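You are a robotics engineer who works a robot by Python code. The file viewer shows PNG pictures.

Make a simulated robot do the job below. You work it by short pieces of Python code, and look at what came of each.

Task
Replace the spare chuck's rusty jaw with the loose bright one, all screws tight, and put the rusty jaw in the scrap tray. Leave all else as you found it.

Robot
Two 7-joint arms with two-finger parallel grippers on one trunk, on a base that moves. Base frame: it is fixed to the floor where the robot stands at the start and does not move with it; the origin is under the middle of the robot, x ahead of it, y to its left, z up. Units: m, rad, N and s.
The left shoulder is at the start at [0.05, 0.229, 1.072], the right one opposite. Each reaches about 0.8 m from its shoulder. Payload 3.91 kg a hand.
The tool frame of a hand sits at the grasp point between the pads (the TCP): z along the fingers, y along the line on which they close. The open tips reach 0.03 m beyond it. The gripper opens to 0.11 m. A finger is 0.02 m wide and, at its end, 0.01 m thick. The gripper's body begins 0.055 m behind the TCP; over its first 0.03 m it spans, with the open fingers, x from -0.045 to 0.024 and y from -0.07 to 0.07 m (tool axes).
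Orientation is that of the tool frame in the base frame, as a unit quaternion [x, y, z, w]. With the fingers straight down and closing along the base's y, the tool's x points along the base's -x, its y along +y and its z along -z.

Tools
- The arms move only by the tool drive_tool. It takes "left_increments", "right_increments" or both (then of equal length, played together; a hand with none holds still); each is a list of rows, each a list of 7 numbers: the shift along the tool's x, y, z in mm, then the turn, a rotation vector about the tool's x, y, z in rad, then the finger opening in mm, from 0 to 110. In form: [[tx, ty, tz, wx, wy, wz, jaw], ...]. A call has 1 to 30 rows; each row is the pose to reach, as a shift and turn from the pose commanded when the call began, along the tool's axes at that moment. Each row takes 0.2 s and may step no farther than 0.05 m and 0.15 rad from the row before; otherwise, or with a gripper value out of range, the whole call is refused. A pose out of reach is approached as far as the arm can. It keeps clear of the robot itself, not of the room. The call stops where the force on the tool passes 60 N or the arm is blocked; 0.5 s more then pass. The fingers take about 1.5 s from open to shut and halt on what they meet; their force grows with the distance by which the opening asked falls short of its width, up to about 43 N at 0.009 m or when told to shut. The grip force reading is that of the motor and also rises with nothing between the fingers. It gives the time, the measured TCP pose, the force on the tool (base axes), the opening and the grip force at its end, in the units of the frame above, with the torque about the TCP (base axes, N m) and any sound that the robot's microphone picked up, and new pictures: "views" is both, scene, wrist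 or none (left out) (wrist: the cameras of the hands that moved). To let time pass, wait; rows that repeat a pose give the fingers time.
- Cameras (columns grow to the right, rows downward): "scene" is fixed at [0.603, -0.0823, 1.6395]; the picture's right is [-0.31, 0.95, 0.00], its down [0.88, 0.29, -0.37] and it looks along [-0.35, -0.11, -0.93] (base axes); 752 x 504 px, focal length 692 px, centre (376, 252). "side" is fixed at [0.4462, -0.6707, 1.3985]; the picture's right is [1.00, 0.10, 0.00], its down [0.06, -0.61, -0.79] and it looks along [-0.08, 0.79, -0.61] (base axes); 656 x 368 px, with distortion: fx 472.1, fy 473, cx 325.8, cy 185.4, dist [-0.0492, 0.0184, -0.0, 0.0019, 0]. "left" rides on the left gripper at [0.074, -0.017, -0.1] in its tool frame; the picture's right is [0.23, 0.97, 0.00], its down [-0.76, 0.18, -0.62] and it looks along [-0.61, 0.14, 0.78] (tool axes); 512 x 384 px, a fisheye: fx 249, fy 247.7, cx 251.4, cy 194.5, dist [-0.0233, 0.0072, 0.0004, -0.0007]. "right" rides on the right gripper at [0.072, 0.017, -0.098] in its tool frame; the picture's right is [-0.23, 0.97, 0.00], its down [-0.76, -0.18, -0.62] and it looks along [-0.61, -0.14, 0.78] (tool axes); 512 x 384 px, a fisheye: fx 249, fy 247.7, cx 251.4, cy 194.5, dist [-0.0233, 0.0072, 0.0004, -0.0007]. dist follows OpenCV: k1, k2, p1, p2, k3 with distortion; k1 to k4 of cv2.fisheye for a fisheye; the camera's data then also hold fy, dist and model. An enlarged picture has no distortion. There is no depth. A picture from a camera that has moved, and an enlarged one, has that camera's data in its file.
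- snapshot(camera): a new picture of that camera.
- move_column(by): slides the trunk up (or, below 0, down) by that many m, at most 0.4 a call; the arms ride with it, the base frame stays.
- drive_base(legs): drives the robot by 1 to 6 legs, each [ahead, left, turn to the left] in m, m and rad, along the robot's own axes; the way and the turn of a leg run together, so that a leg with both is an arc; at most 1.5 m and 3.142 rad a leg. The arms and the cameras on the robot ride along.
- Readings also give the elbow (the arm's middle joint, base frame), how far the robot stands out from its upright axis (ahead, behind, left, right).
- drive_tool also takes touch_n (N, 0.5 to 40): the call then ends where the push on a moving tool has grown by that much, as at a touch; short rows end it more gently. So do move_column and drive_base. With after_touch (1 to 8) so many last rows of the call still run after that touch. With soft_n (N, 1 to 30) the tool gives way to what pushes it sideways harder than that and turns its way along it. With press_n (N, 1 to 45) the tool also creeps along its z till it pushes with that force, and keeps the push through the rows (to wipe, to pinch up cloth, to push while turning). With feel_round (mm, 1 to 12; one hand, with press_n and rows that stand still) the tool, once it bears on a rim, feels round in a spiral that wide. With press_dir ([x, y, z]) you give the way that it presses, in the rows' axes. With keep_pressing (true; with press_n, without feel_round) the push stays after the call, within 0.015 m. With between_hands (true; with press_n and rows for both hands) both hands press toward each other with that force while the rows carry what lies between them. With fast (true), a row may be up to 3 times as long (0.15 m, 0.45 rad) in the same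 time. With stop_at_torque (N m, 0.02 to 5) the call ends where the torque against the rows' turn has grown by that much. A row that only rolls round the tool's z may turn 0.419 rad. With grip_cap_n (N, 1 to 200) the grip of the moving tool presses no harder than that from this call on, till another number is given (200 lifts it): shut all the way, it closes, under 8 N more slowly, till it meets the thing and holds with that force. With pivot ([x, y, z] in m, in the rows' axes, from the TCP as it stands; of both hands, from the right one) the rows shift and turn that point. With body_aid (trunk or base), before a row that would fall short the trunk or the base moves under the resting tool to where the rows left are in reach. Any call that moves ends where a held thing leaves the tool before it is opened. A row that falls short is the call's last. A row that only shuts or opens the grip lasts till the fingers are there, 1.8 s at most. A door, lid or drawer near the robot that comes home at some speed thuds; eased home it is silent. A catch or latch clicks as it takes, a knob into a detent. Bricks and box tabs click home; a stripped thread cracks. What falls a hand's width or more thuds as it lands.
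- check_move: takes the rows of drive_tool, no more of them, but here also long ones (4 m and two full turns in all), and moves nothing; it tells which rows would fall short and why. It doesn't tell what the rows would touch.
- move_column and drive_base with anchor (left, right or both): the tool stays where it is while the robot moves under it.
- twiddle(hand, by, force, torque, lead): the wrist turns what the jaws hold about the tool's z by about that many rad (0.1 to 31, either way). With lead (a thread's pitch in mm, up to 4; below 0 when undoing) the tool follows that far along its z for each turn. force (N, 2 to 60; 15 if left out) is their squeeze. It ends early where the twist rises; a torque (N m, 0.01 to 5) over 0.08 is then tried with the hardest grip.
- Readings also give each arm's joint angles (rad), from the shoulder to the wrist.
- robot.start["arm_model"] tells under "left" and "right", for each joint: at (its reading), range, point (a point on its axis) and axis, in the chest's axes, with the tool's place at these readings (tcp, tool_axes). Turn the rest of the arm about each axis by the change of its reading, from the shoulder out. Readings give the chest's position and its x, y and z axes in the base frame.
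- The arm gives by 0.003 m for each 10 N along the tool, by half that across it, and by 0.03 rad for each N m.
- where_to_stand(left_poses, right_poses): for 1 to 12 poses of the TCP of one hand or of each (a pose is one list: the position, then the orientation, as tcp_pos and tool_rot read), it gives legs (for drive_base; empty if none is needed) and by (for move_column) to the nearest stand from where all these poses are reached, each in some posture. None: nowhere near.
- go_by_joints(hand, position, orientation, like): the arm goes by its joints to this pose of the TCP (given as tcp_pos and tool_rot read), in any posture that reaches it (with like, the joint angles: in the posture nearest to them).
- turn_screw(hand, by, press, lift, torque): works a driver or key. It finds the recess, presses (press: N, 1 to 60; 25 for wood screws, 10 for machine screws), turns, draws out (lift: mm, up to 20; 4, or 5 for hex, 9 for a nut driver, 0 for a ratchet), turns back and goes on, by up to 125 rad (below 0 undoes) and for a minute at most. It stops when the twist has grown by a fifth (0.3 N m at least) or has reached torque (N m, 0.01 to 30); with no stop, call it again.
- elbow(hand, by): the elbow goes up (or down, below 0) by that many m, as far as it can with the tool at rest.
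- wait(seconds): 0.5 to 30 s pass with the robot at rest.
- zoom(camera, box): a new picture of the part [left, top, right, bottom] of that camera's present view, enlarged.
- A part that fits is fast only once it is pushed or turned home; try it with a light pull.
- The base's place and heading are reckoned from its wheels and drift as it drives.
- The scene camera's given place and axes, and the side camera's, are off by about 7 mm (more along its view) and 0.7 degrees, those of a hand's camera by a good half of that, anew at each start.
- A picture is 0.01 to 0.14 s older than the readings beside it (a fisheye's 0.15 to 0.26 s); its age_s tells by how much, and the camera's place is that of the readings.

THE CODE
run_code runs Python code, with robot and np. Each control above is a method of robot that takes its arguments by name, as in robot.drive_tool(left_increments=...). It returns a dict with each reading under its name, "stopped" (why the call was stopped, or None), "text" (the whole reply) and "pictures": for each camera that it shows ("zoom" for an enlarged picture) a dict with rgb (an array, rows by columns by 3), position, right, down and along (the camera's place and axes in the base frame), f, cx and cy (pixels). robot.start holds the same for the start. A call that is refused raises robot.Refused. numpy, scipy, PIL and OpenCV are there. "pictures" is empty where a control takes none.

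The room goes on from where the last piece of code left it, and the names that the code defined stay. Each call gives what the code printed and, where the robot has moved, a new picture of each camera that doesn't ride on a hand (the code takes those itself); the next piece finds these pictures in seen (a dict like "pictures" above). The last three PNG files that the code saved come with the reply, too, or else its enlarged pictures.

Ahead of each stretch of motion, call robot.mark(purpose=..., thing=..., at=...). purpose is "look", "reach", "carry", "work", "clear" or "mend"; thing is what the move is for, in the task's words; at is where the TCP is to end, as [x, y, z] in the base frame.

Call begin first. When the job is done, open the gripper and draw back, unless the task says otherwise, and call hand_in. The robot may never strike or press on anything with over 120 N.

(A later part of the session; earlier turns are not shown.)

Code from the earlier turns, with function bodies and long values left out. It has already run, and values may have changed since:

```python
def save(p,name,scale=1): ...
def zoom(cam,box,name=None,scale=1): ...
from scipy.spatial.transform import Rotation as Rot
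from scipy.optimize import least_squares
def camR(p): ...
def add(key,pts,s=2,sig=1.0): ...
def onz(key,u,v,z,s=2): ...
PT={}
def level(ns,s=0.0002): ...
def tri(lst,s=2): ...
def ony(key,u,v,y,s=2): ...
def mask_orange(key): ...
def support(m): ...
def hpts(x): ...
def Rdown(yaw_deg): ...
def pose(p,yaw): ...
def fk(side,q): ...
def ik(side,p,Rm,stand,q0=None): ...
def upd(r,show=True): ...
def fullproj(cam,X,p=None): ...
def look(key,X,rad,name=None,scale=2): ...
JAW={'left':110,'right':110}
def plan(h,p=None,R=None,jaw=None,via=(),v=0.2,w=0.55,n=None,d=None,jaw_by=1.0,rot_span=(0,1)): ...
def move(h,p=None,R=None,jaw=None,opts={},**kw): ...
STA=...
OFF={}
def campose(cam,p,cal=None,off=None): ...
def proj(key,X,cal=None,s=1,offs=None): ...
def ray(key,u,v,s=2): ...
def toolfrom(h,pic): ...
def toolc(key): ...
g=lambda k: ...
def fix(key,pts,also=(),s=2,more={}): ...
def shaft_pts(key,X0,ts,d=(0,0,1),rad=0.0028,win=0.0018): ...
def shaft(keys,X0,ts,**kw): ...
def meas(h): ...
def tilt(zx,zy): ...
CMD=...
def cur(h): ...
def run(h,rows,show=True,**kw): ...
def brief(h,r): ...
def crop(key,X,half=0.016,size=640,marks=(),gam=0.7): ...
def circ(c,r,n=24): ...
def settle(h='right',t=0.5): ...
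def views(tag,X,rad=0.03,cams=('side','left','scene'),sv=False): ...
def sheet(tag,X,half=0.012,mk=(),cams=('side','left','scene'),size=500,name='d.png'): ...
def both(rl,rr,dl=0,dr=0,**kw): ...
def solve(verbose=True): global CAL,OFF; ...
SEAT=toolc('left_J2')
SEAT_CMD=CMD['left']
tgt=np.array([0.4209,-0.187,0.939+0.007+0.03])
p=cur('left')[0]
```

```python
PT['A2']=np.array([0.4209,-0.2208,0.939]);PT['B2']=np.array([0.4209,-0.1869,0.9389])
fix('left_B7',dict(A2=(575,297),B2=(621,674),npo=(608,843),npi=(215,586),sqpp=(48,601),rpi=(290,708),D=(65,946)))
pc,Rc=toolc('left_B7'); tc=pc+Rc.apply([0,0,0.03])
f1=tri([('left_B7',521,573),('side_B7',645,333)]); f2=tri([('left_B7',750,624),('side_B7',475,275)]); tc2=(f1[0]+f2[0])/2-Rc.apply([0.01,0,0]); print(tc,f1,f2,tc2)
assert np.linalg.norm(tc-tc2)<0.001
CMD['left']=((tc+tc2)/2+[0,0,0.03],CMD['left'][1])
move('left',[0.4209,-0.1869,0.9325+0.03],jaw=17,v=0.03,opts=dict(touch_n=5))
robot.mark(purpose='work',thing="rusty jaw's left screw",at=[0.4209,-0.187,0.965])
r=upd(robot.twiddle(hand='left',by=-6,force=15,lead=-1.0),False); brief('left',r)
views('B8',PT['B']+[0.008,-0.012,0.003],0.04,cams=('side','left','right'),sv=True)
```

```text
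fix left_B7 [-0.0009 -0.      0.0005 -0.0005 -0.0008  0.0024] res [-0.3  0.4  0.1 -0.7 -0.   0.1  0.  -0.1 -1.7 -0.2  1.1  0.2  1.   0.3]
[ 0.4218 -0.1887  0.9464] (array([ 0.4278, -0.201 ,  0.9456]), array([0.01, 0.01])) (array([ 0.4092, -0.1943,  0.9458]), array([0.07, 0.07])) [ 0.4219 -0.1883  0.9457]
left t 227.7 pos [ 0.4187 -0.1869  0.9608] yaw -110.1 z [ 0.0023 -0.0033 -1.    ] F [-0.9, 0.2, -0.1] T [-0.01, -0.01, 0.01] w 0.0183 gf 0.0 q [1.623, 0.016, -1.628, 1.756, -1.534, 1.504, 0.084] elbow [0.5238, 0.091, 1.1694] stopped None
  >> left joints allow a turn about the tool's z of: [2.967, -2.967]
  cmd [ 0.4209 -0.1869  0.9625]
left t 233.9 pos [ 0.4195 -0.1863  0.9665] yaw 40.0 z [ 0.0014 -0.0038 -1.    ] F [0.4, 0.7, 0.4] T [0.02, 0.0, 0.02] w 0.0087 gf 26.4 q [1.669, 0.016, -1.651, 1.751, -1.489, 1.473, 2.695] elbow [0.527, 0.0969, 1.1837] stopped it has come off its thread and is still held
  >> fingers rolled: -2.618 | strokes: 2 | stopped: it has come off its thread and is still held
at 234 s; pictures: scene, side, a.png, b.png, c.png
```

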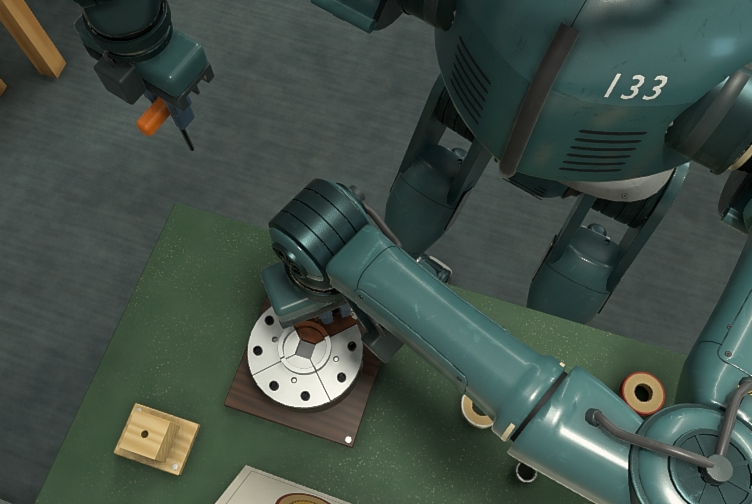

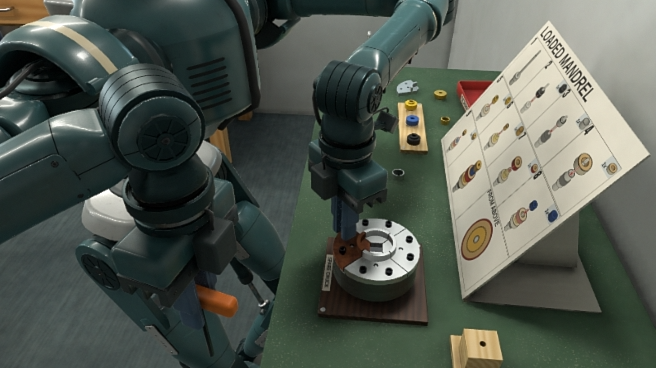

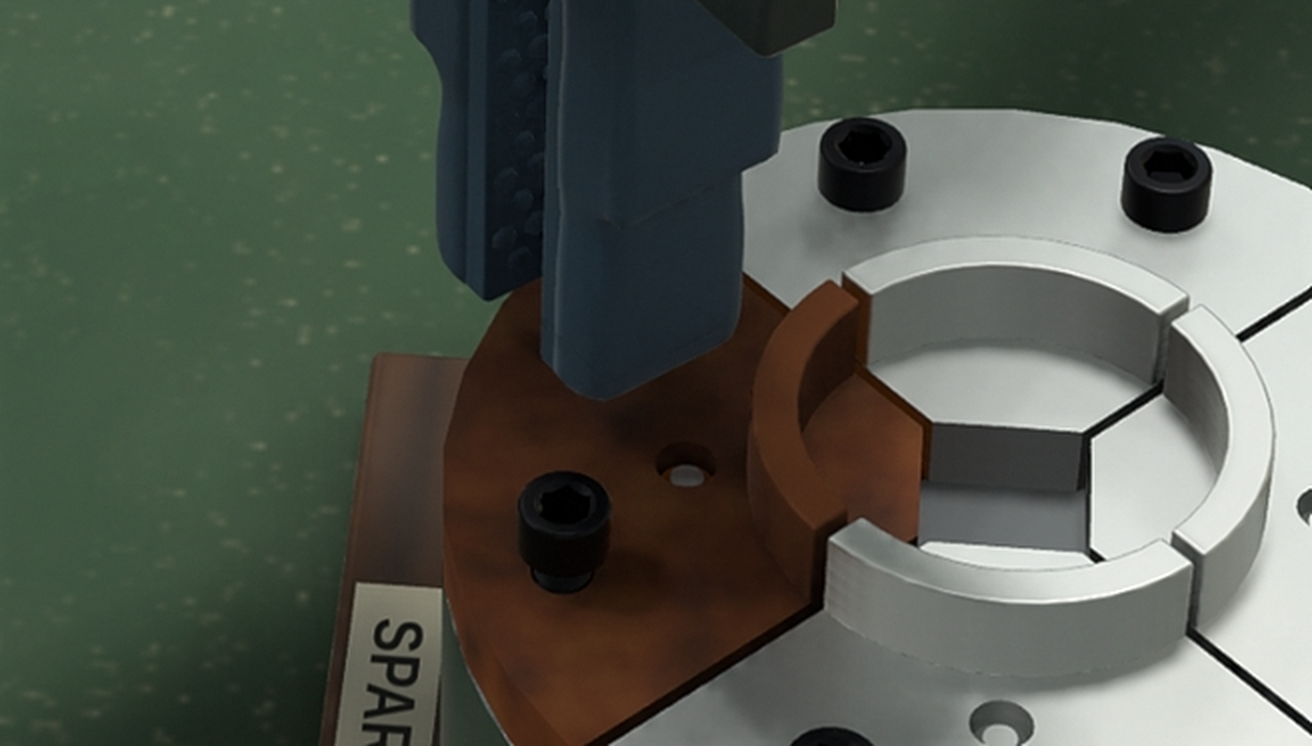

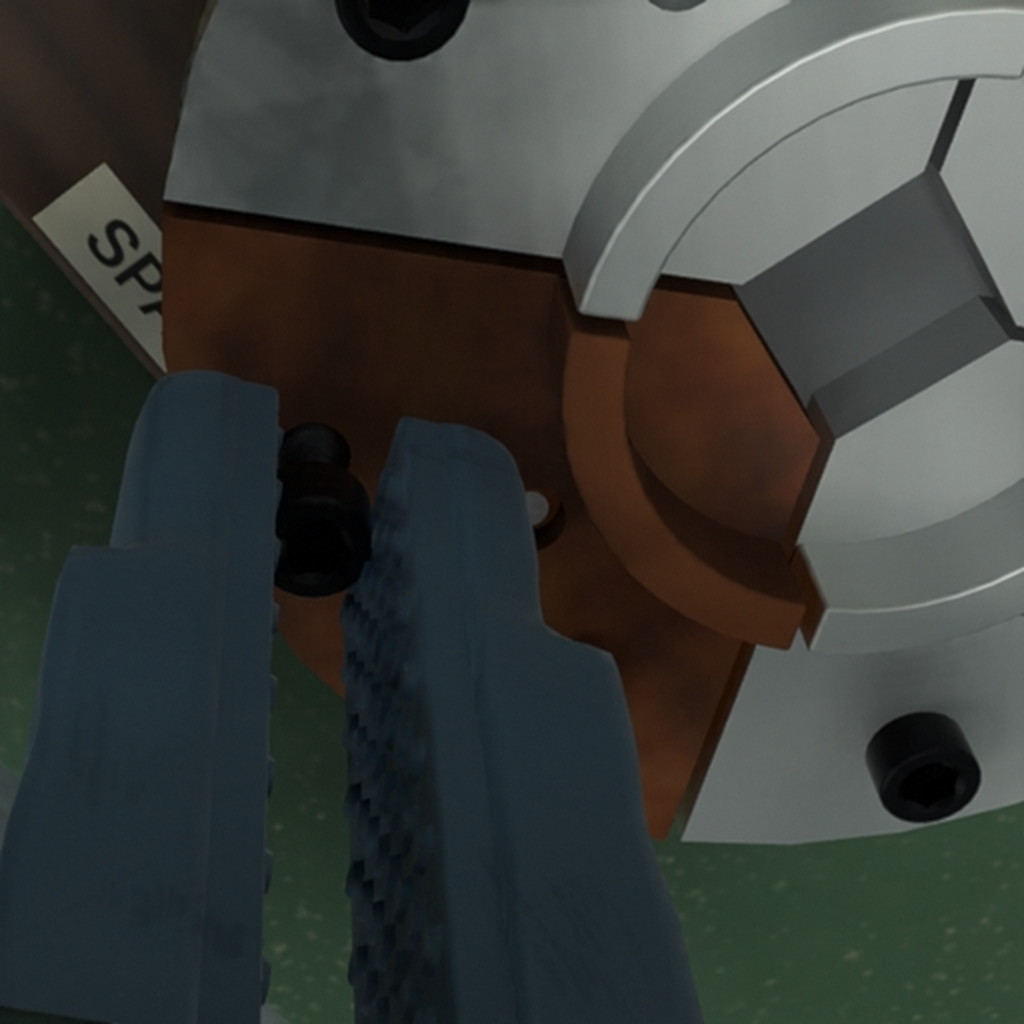

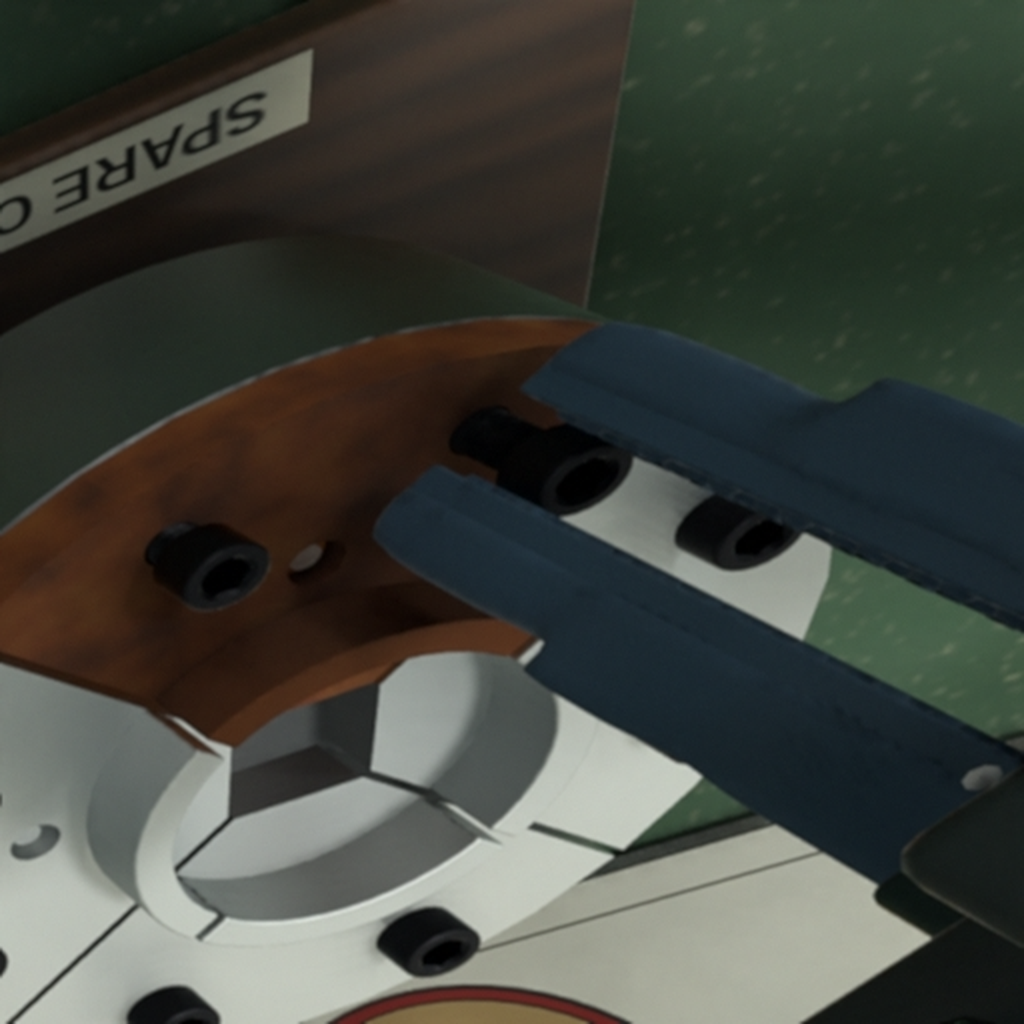

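```python
fix('left_B8',dict(npo=(163,200),npi=(738,285),rpo=(580,314),rpi=(641,320),rmo=(810,650),rmi=(827,610),H=(929,785),sqpp=(930,168),nmo=(681,841)))
pc,Rc=toolc('left_B8'); print(pc,Rc.as_matrix()[:,2])
CMD['left']=(pc,meas('left')[1]); JAW['left']=0
robot.mark(purpose='carry',thing="left screw",at=[0.5378,0.4391,0.903])
move('left',d=(0,0,0.03),v=0.04,opts=dict(grip_cap_n=30)); settle('left')
views('S1',PT['B']+[0.008,-0.008,0.018],0.04,cams=('side','left','right'),sv=True)
```

```text
fix left_B8 [ 0.0013  0.0001 -0.0015 -0.0007 -0.0028  0.0007] res [ 0.1  0.   1.4  1.5 -0.6 -1.6 -2.5 -0.6  0.3  0.4  1.2 -0.2  0.7 -0.   0.3  1.6 -0.5 -1.4]
[ 0.4205 -0.1871  0.9674] [ 0.004  -0.0017 -1.    ]
left t 235.2 pos [ 0.4186 -0.1881  0.9969] yaw 40.0 z [ 0.0014 -0.0038 -1.    ] F [0.1, 0.9, -0.6] T [0.01, -0.01, 0.0] w 0.0089 gf 30.9 q [1.716, 0.017, -1.599, 1.745, -1.435, 1.518, 2.691] elbow [0.5235, 0.0945, 1.1979] stopped None
  >> left joints allow a turn about the tool's z of: [5.585, -0.349]
  cmd [ 0.4205 -0.1871  0.9974]
left t 235.7 pos [ 0.4187 -0.1882  0.9969] yaw 40.0 z [ 0.0014 -0.0038 -1.    ] F [0.4, -0.4, 0.1] T [0.0, -0.01, 0.02] w 0.0089 gf 31.4 q [1.716, 0.017, -1.599, 1.745, -1.435, 1.518, 2.69] elbow [0.5235, 0.0945, 1.1979] stopped None
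at 236 s; pictures: scene, side, a.png, b.png, c.png
```

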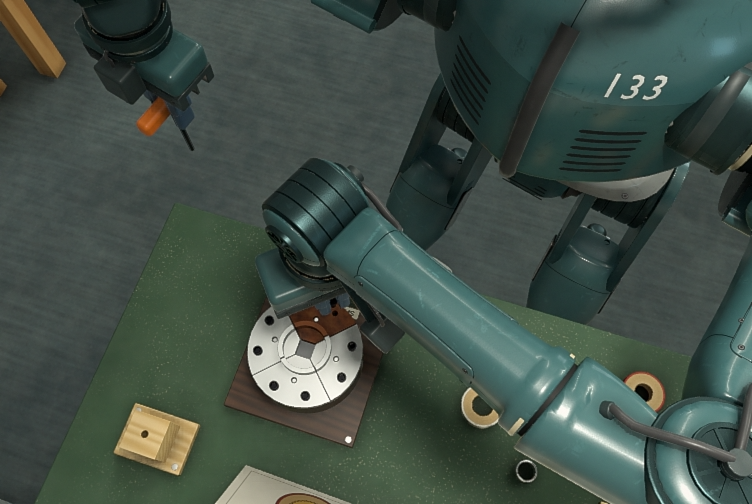

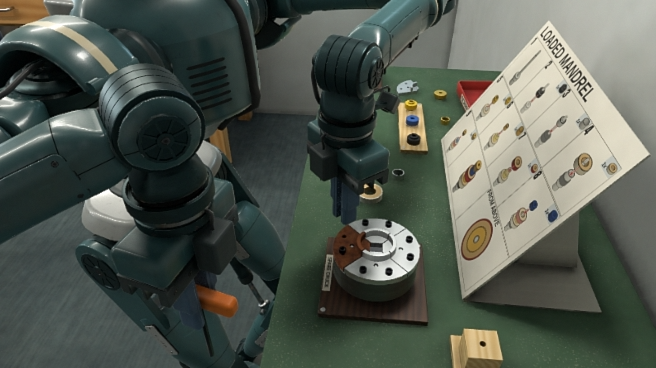

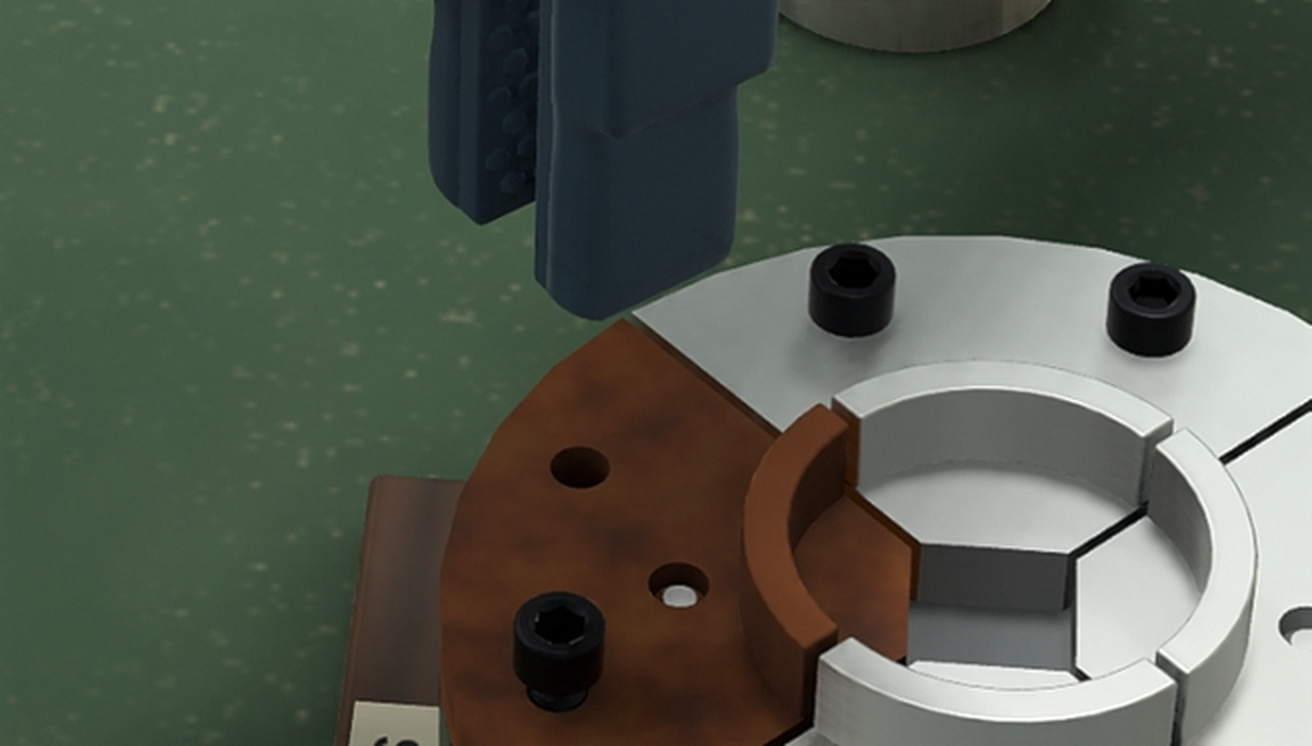

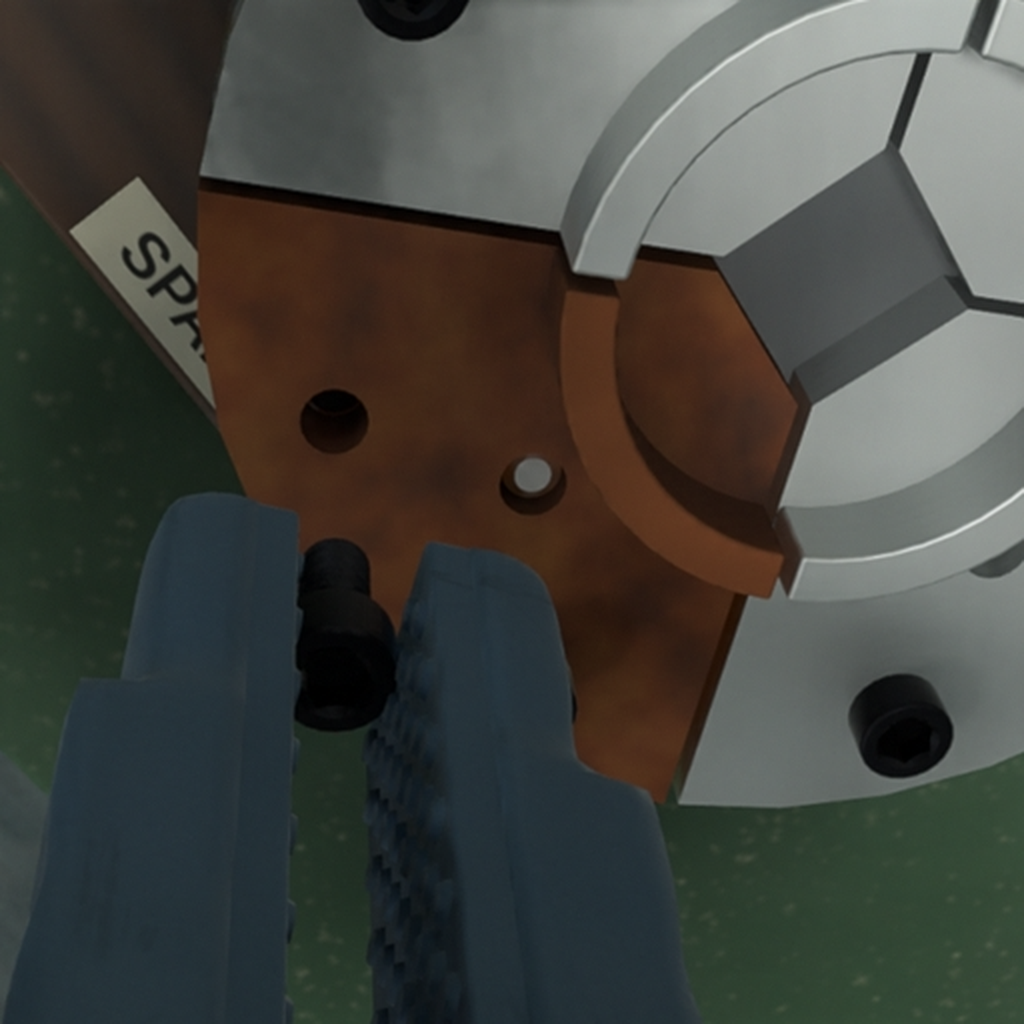

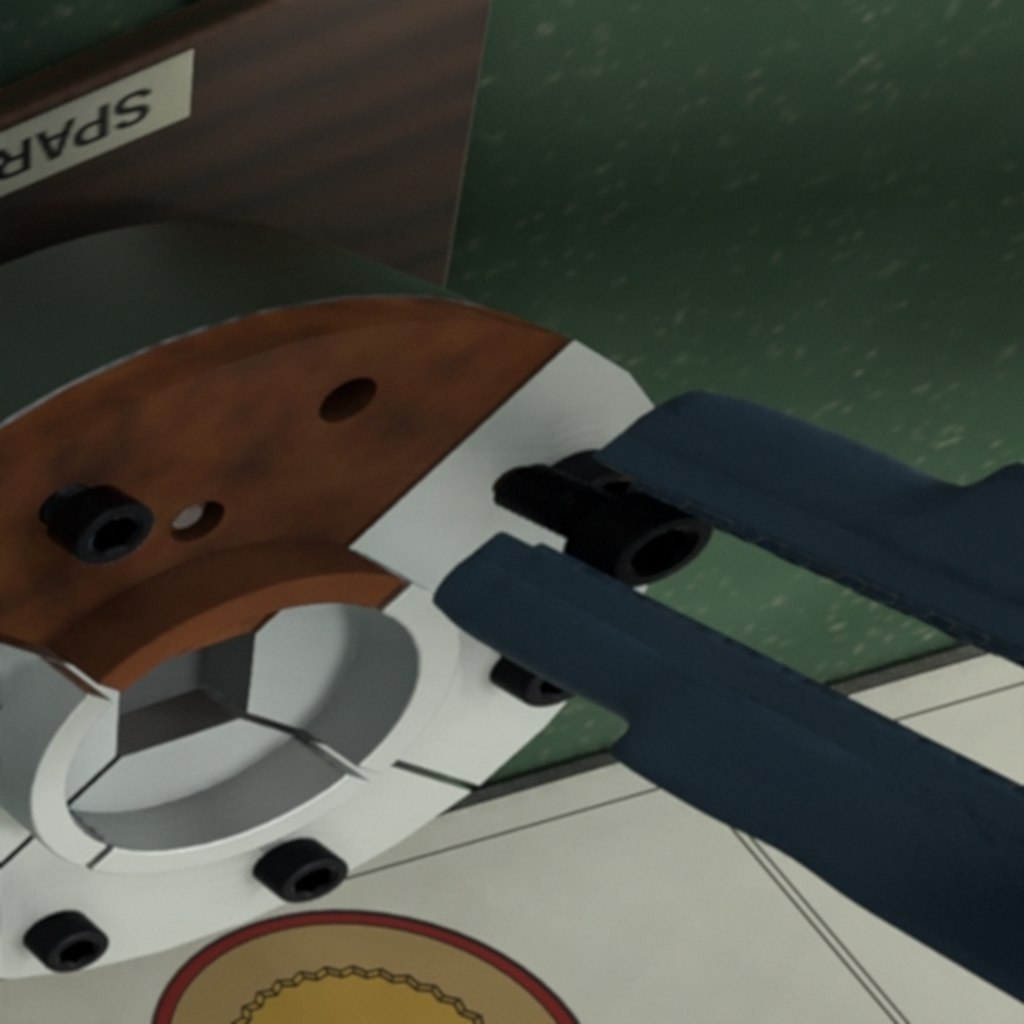

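```python
fix('left_S1',dict(npo=(200,175),npi=(719,256),rpo=(571,273),rpi=(628,279),rmo=(789,597),rmi=(805,561),H=(906,741),sqpp=(892,147),nmo=(677,804)))
fix('right_S1',dict(npo=(575,339),A2=(116,535),E=(315,880),F=(77,950),sqpp=(243,714),gpp=(475,789),npi=(254,632)))
pc,Rc=toolc('left_S1')
tp,e=tri([('left_S1',335,566),('right_S1',524,487)]); hd,e2=tri([('left_S1',339,686),('right_S1',668,547)])
print(tp,e,hd,e2,'tool',Rc.inv().apply(tp-pc)*1000,Rc.inv().apply(hd-pc)*1000)
print('hole',tri([('left_S1',335,421),('right_S1',348,399),('side_S1',580,467)]))
mk2=[(circ(tp,0.003,16),(0,255,0)),(circ(hd,0.005),(0,255,255)),(circ(hd-[0,0,.006],0.005),(255,255,0))]
sheet('S1',(tp+hd)/2,0.014,mk2,cams=('left','right'),size=800)
look('side_BJ',(0.54,0.42,0.87),0.055,'a.png')
```

```text
fix left_S1 [ 0.0016 -0.0003  0.0005 -0.0011 -0.0012  0.002 ] res [-0.6  0.2  1.5  1.7  0.7 -1.3 -2.1 -0.7  0.2  1.4  0.3 -1.   0.6  0.  -0.5  0.7  0.3 -1. ]
fix right_S1 [ 0.001  -0.0011  0.0002  0.0008 -0.0005  0.0009] res [ 0.1  0.4 -1.4  0.1 -0.6 -0.4 -0.3  0.   1.  -0.   0.2 -0.6  1.1  0.5]
[ 0.4206 -0.1875  0.9569] [0.08 0.08] [ 0.4201 -0.1876  0.9749] [0.5 0.5] tool [ 0.7582  0.0961 40.1744] [ 0.3218 -0.1363 22.2074]
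hole (array([ 0.4209, -0.187 ,  0.9295]), array([0.1 , 0.06, 0.09]))
at 236 s; pictures: d.png, a.png
```

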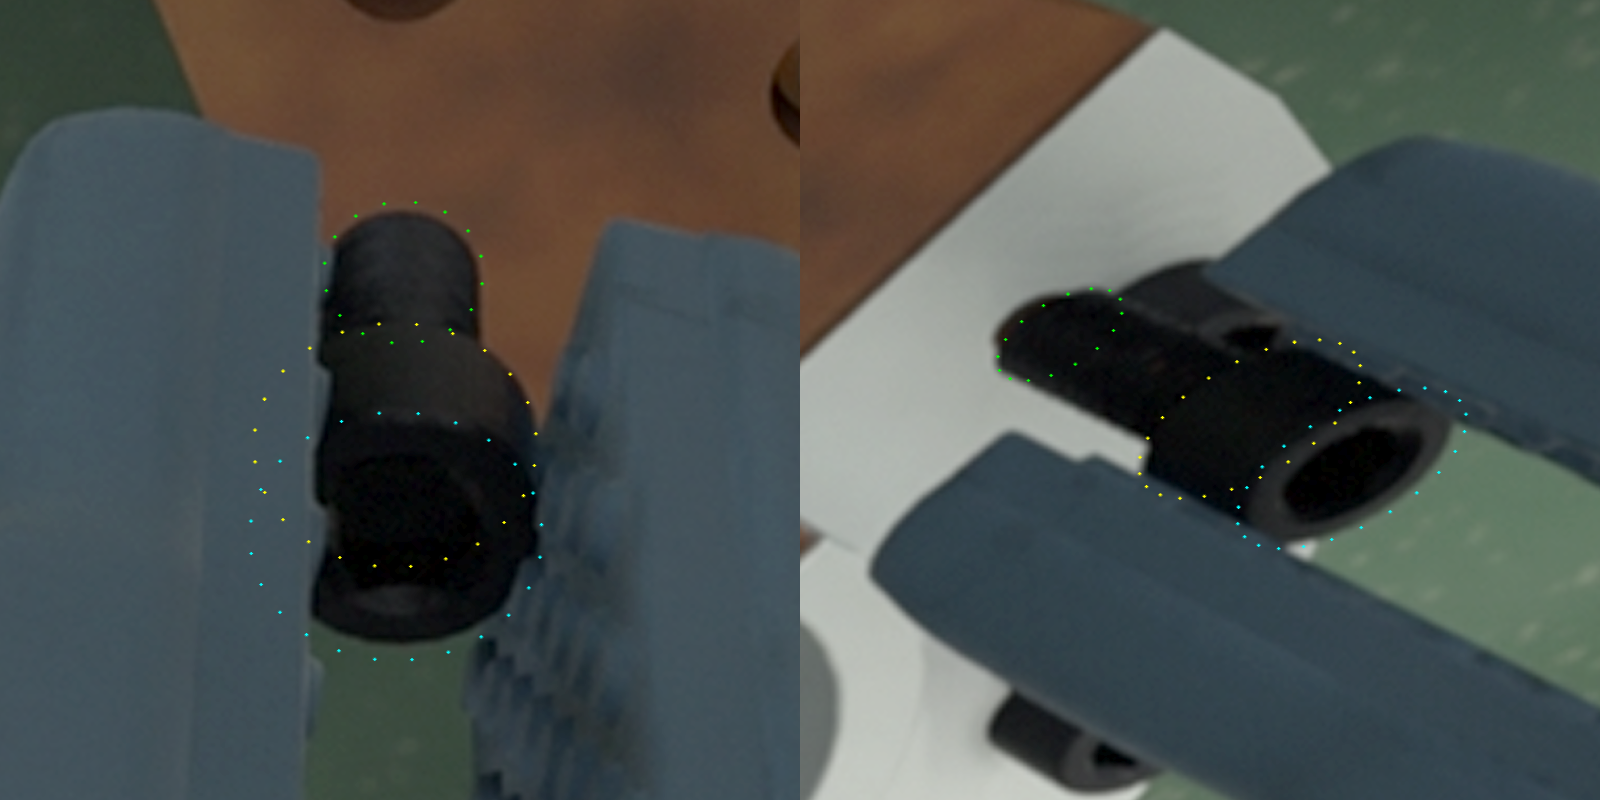

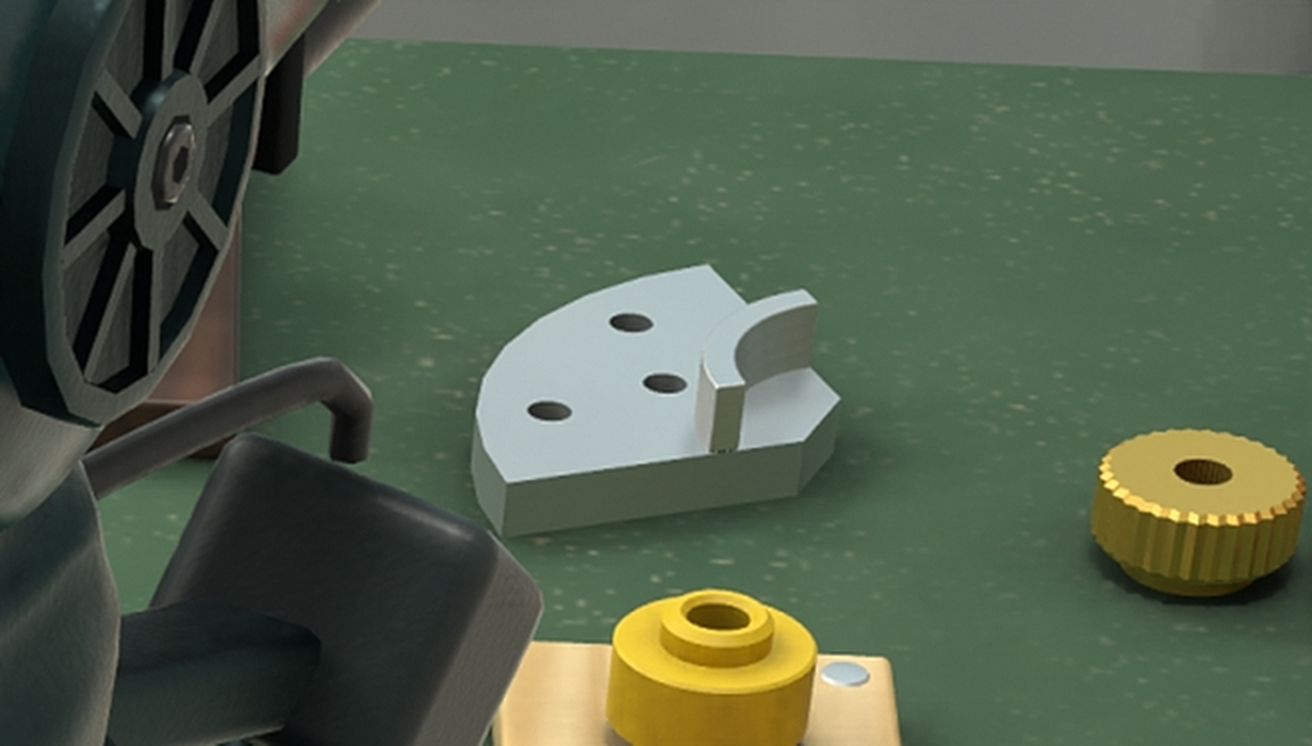

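```python
STIP=np.array([0.0007,0.0001,0.0401])
Rg=Rdown(-30); tgt=PT['h2']+[0,0,0.010]-Rg.apply(STIP)
rows=plan('left',tgt,Rg,via=[[0.505,0.2,0.997],[0.534,0.41,0.965]],v=0.2)
print(len(rows),robot.check_move(left_increments=rows)['text'])
run('left',rows); settle('left')
BJ=np.array([0.542,0.422,0.872])
views('P1',BJ,0.05,cams=('side','left'),sv=True)
```

```text
18 every row is in reach
left t 239.6 pos [0.5353 0.4406 0.9176] yaw -30.0 z [-0.0063 -0.0004 -1.    ] F [-0.1, -0.5, 0.0] T [0.0, -0.04, 0.03] w 0.0089 gf 30.3 q [1.597, 1.857, -1.738, 1.859, -1.616, 1.442, -0.253] elbow [0.2457, 0.501, 1.1496] stopped None
  >> left joints allow a turn about the tool's z of: [2.618, -3.142]
  cmd [0.5373 0.4395 0.9196]
left t 240.1 pos [0.5354 0.4406 0.9179] yaw -30.1 z [-0.0044 -0.0009 -1.    ] F [-0.1, 0.0, 0.4] T [-0.03, 0.01, 0.02] w 0.0089 gf 30.8 q [1.597, 1.857, -1.738, 1.859, -1.618, 1.442, -0.251] elbow [0.2457, 0.501, 1.1496] stopped None
at 240 s; pictures: scene, side, a.png, b.png
```

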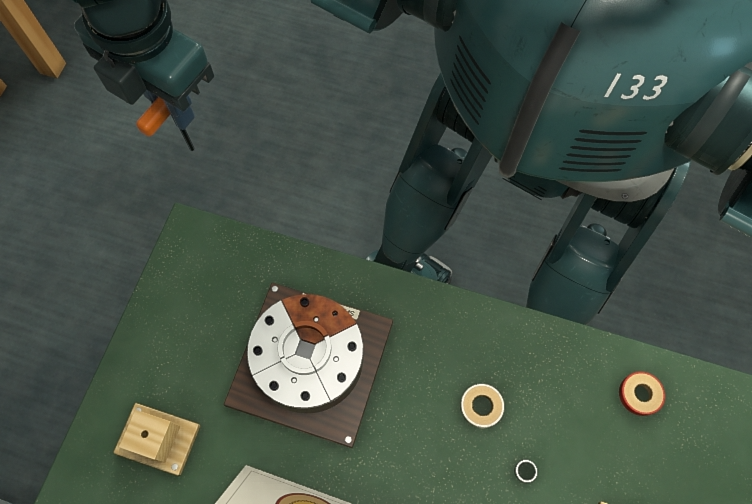

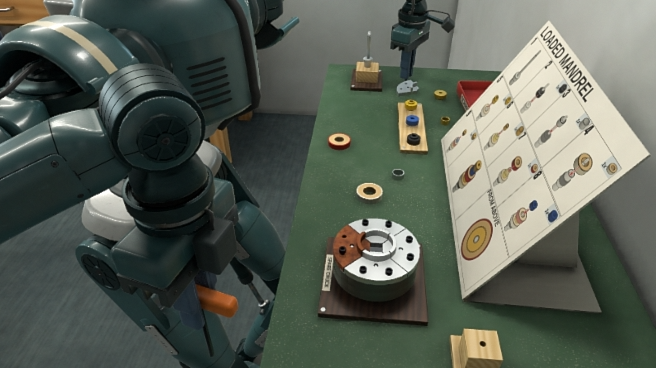

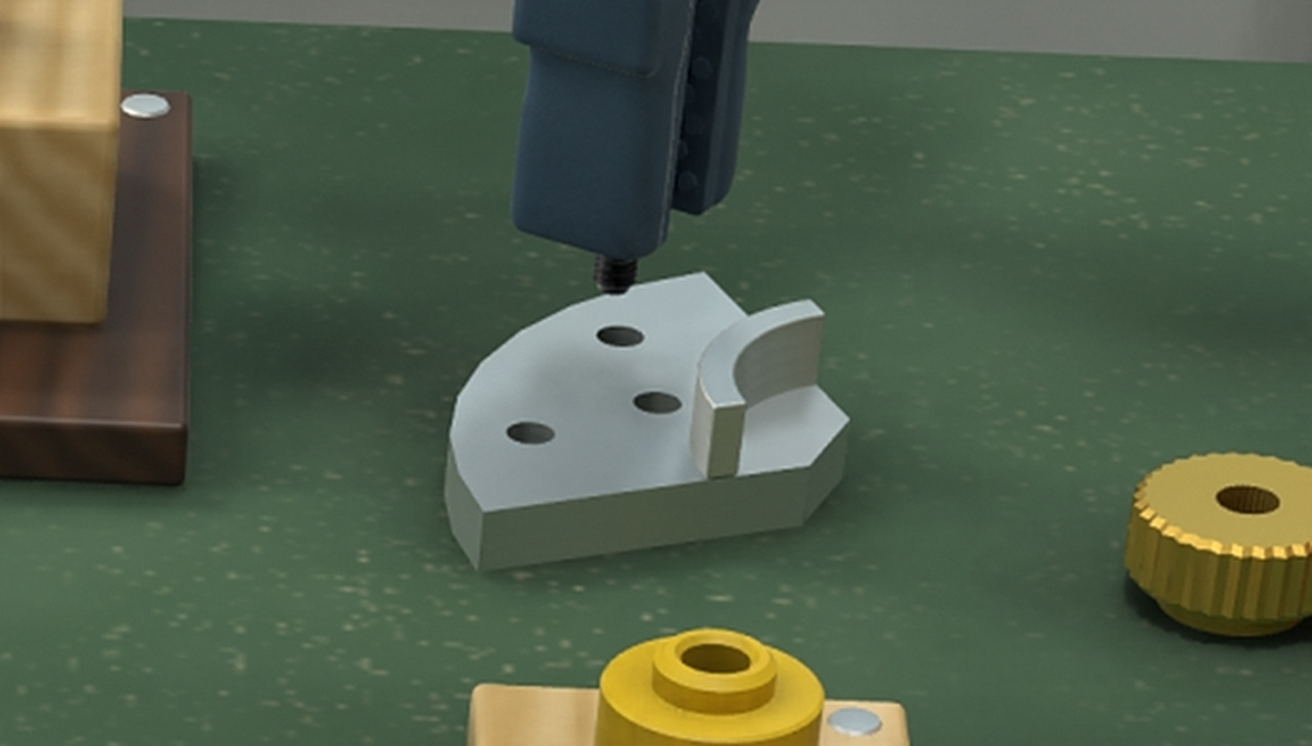

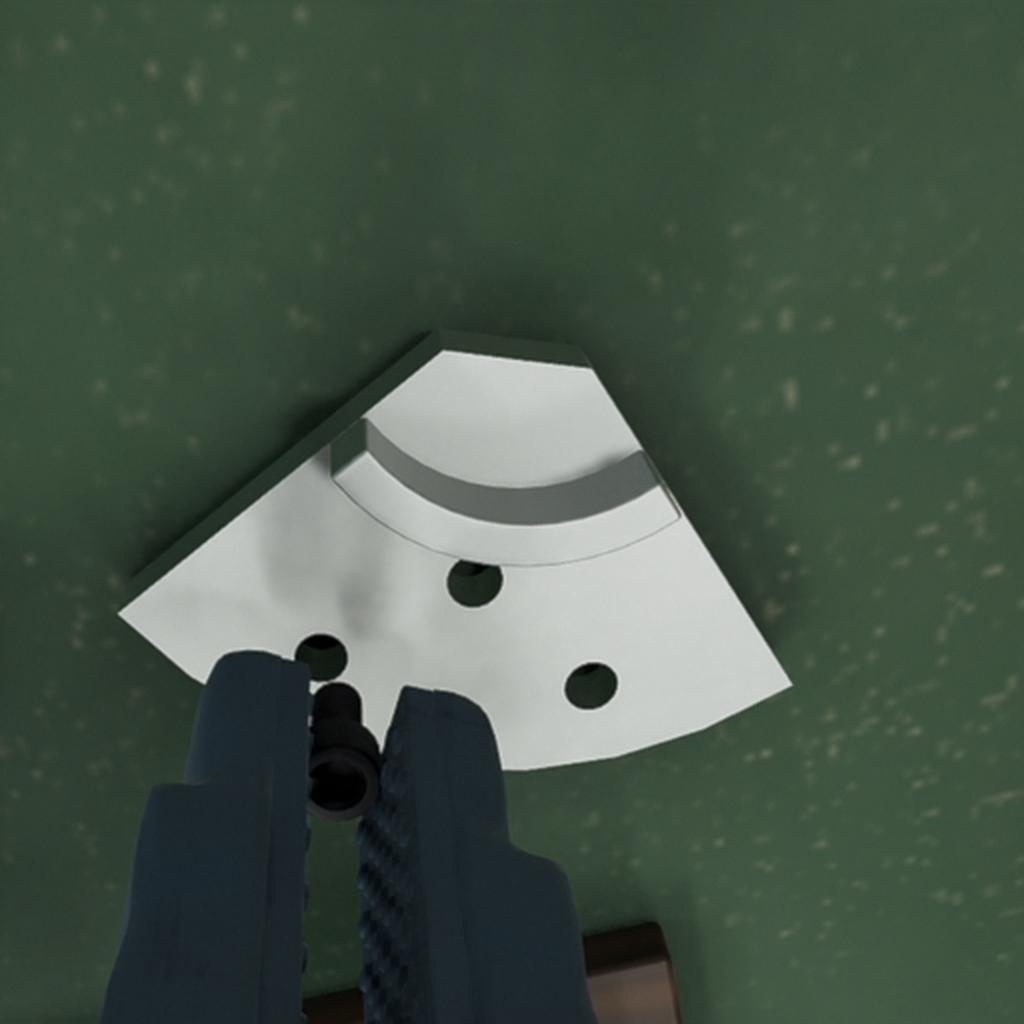

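```python
JM={k:np.array(v)/1000 for k,v in dict(h1=(-45.8,-16.95,0),h2=(-45.8,16.95,0),hp=(-33.9,0,0),om=(-42.7,-41.7,0),op=(-42.7,41.7,0),im=(-8.9,-8.0,0),ip=(-8.9,8.0,0),rom=(-19.8,-18.6,10.7),rop=(-19.8,18.6,10.7),rim=(-16.7,-15.35,10.7),rip=(-16.7,15.35,10.7),omb=(-42.7,-41.7,-8),opb=(-42.7,41.7,-8),imb=(-8.9,-8,-8),ipb=(-8.9,8,-8)).items()}
def jw(J,v): return J[:3]+Rot.from_euler('z',J[3]).apply(v)
def fitjaw(lk,D,J0,toolobs=()):
    STA[lk]=lk
    def f(x):
        OFF[lk]=x[4:]; r=[x[4:]/([.0015]*3+[.002]*3)]
        for k,P in D.items(): r.append(((proj(k,jw(x[:4],np.array([JM[n] for n in P])))-np.array(list(P.values()))/2)/0.6).ravel())
        pc,Rc=toolc(lk)
        for k,v,uv in toolobs: r.append((proj(k,pc+Rc.apply(v))-np.array(uv)/2)/0.6)
        return np.concatenate(r)
    r=least_squares(f,np.r_[J0,np.zeros(6)],x_scale=.001); f(r.x); print('J',r.x[:3],np.degrees(r.x[3]),'off',r.x[4:],'res',(r.fun[6:]*0.6).round(1)); return r.x[:4]
SIDEJ=dict(h1=(530.5,433),h2=(620,336),hp=(657.5,402.5),om=(484,513),op=(705,272),im=(808,464),ip=(850,419),omb=(479,571))
JB=fitjaw('left_P1',{'side_P1':SIDEJ,'left_P1':dict(h1=(591,686),h2=(321,658),hp=(475,583),om=(793,685),op=(118,614),im=(591,367),ip=(443,350))},[0.573,0.405,0.8695,-0.4],[('side_P1',STIP,(615,286))])
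pc,Rc=toolc('left_P1'); tp=pc+Rc.apply(STIP); H2=jw(JB,JM['h2']); print(tp,H2,(H2-tp)*1000,proj('left_P1',tp,s=2))
sheet('P1',H2+[0,0,.004],0.014,[(circ(tp,0.0028,16),(0,255,0)),(circ(H2,0.0033),(255,0,0))],cams=('left','side'),size=800)
```

```text
J [0.5735 0.4061 0.8691] -23.08844838377152 off [ 0.0004 -0.002  -0.0019 -0.0006 -0.0002  0.0003] res [ 0.1  0.5  0.1  0.5 -0.2  0.6  0.4 -0.4 -0.6  0.6  0.7  1.4 -0.2  0.5  0.  -2.5  0.5  0.6 -0.5  0.7 -0.2 -0.4  0.3 -0.1 -1.   0.3  0.7  0.2 -0.1
 -0.3 -0.3 -1.2]
[0.5363 0.4381 0.8778] [0.538  0.4397 0.8691] [ 1.7674  1.6079 -8.7472] [337.1724 703.4857]
at 240 s; pictures: d.png
```

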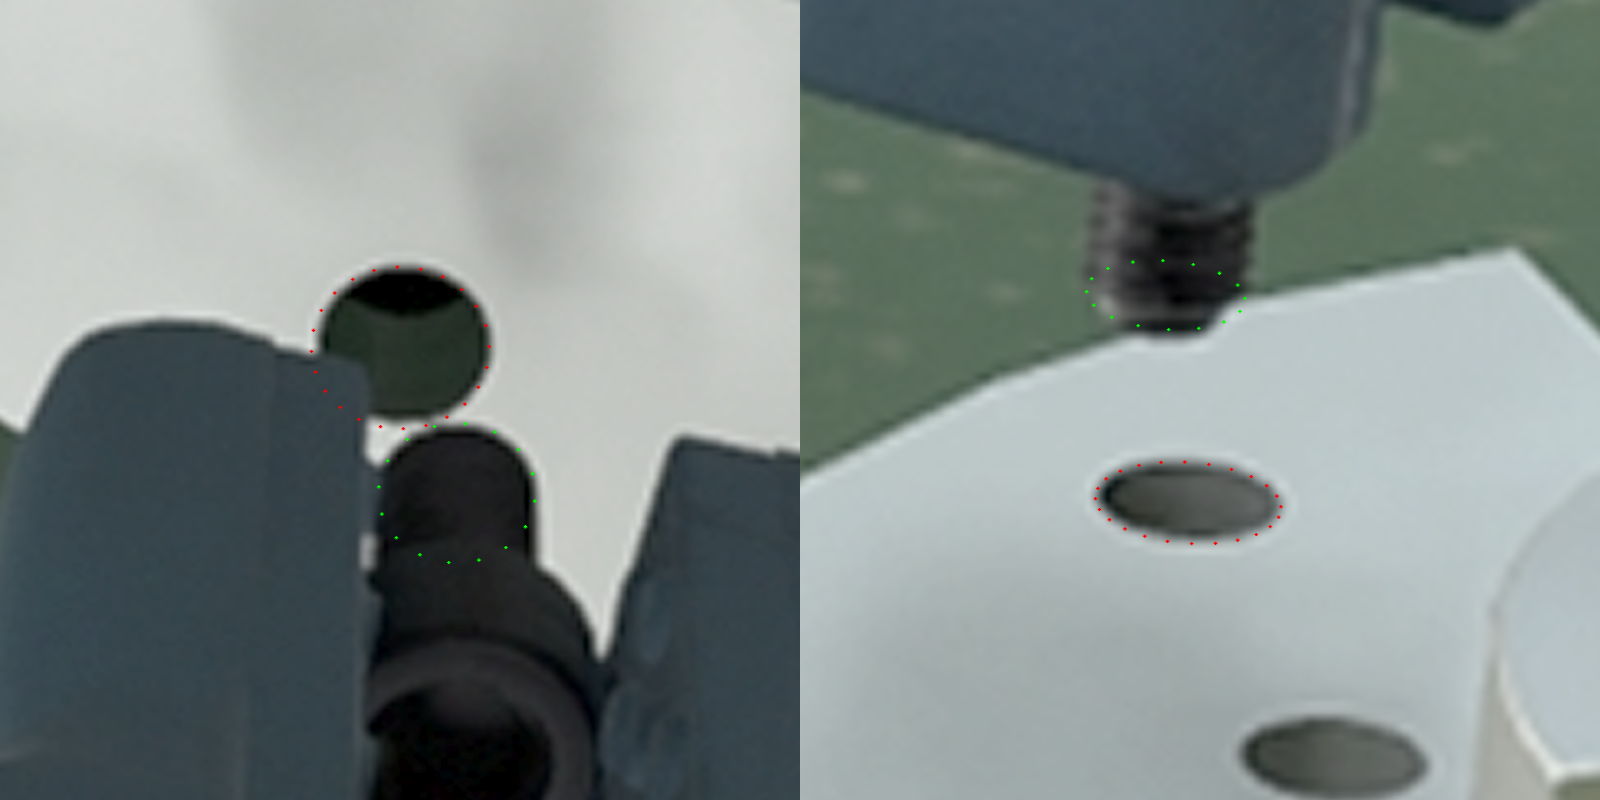

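```python
CMD['left']=(pc,CMD['left'][1]); d=H2-tp
robot.mark(purpose='carry',thing="left screw",at=(pc+d+[0,0,-0.0072]).tolist())
move('left',pc+d+[0,0,-0.0072],via=[pc+d+[0,0,0.004]],v=0.012,opts=dict(touch_n=3)); settle('left')
views('P2',BJ,0.05,cams=('side','left'),sv=True)
```

```text
left t 241.8 pos [0.539  0.442  0.9004] yaw -30.0 z [-0.0058  0.0016 -1.    ] F [0.0, 0.4, 1.2] T [-0.02, 0.0, 0.02] w 0.0089 gf 30.4 q [1.573, 1.841, -1.773, 1.836, -1.623, 1.382, -0.255] elbow [0.2499, 0.5024, 1.154] stopped None
  >> left joints allow a turn about the tool's z of: [2.618, -3.142]
  cmd [0.5376 0.4402 0.902 ]
left t 242.3 pos [0.539  0.4418 0.9006] yaw -30.1 z [-0.0044 -0.0009 -1.    ] F [0.4, 0.9, -0.2] T [0.0, -0.04, -0.03] w 0.0089 gf 30.8 q [1.573, 1.841, -1.773, 1.836, -1.623, 1.382, -0.255] elbow [0.2499, 0.5024, 1.154] stopped None
at 242 s; pictures: scene, side, a.png, b.png
```

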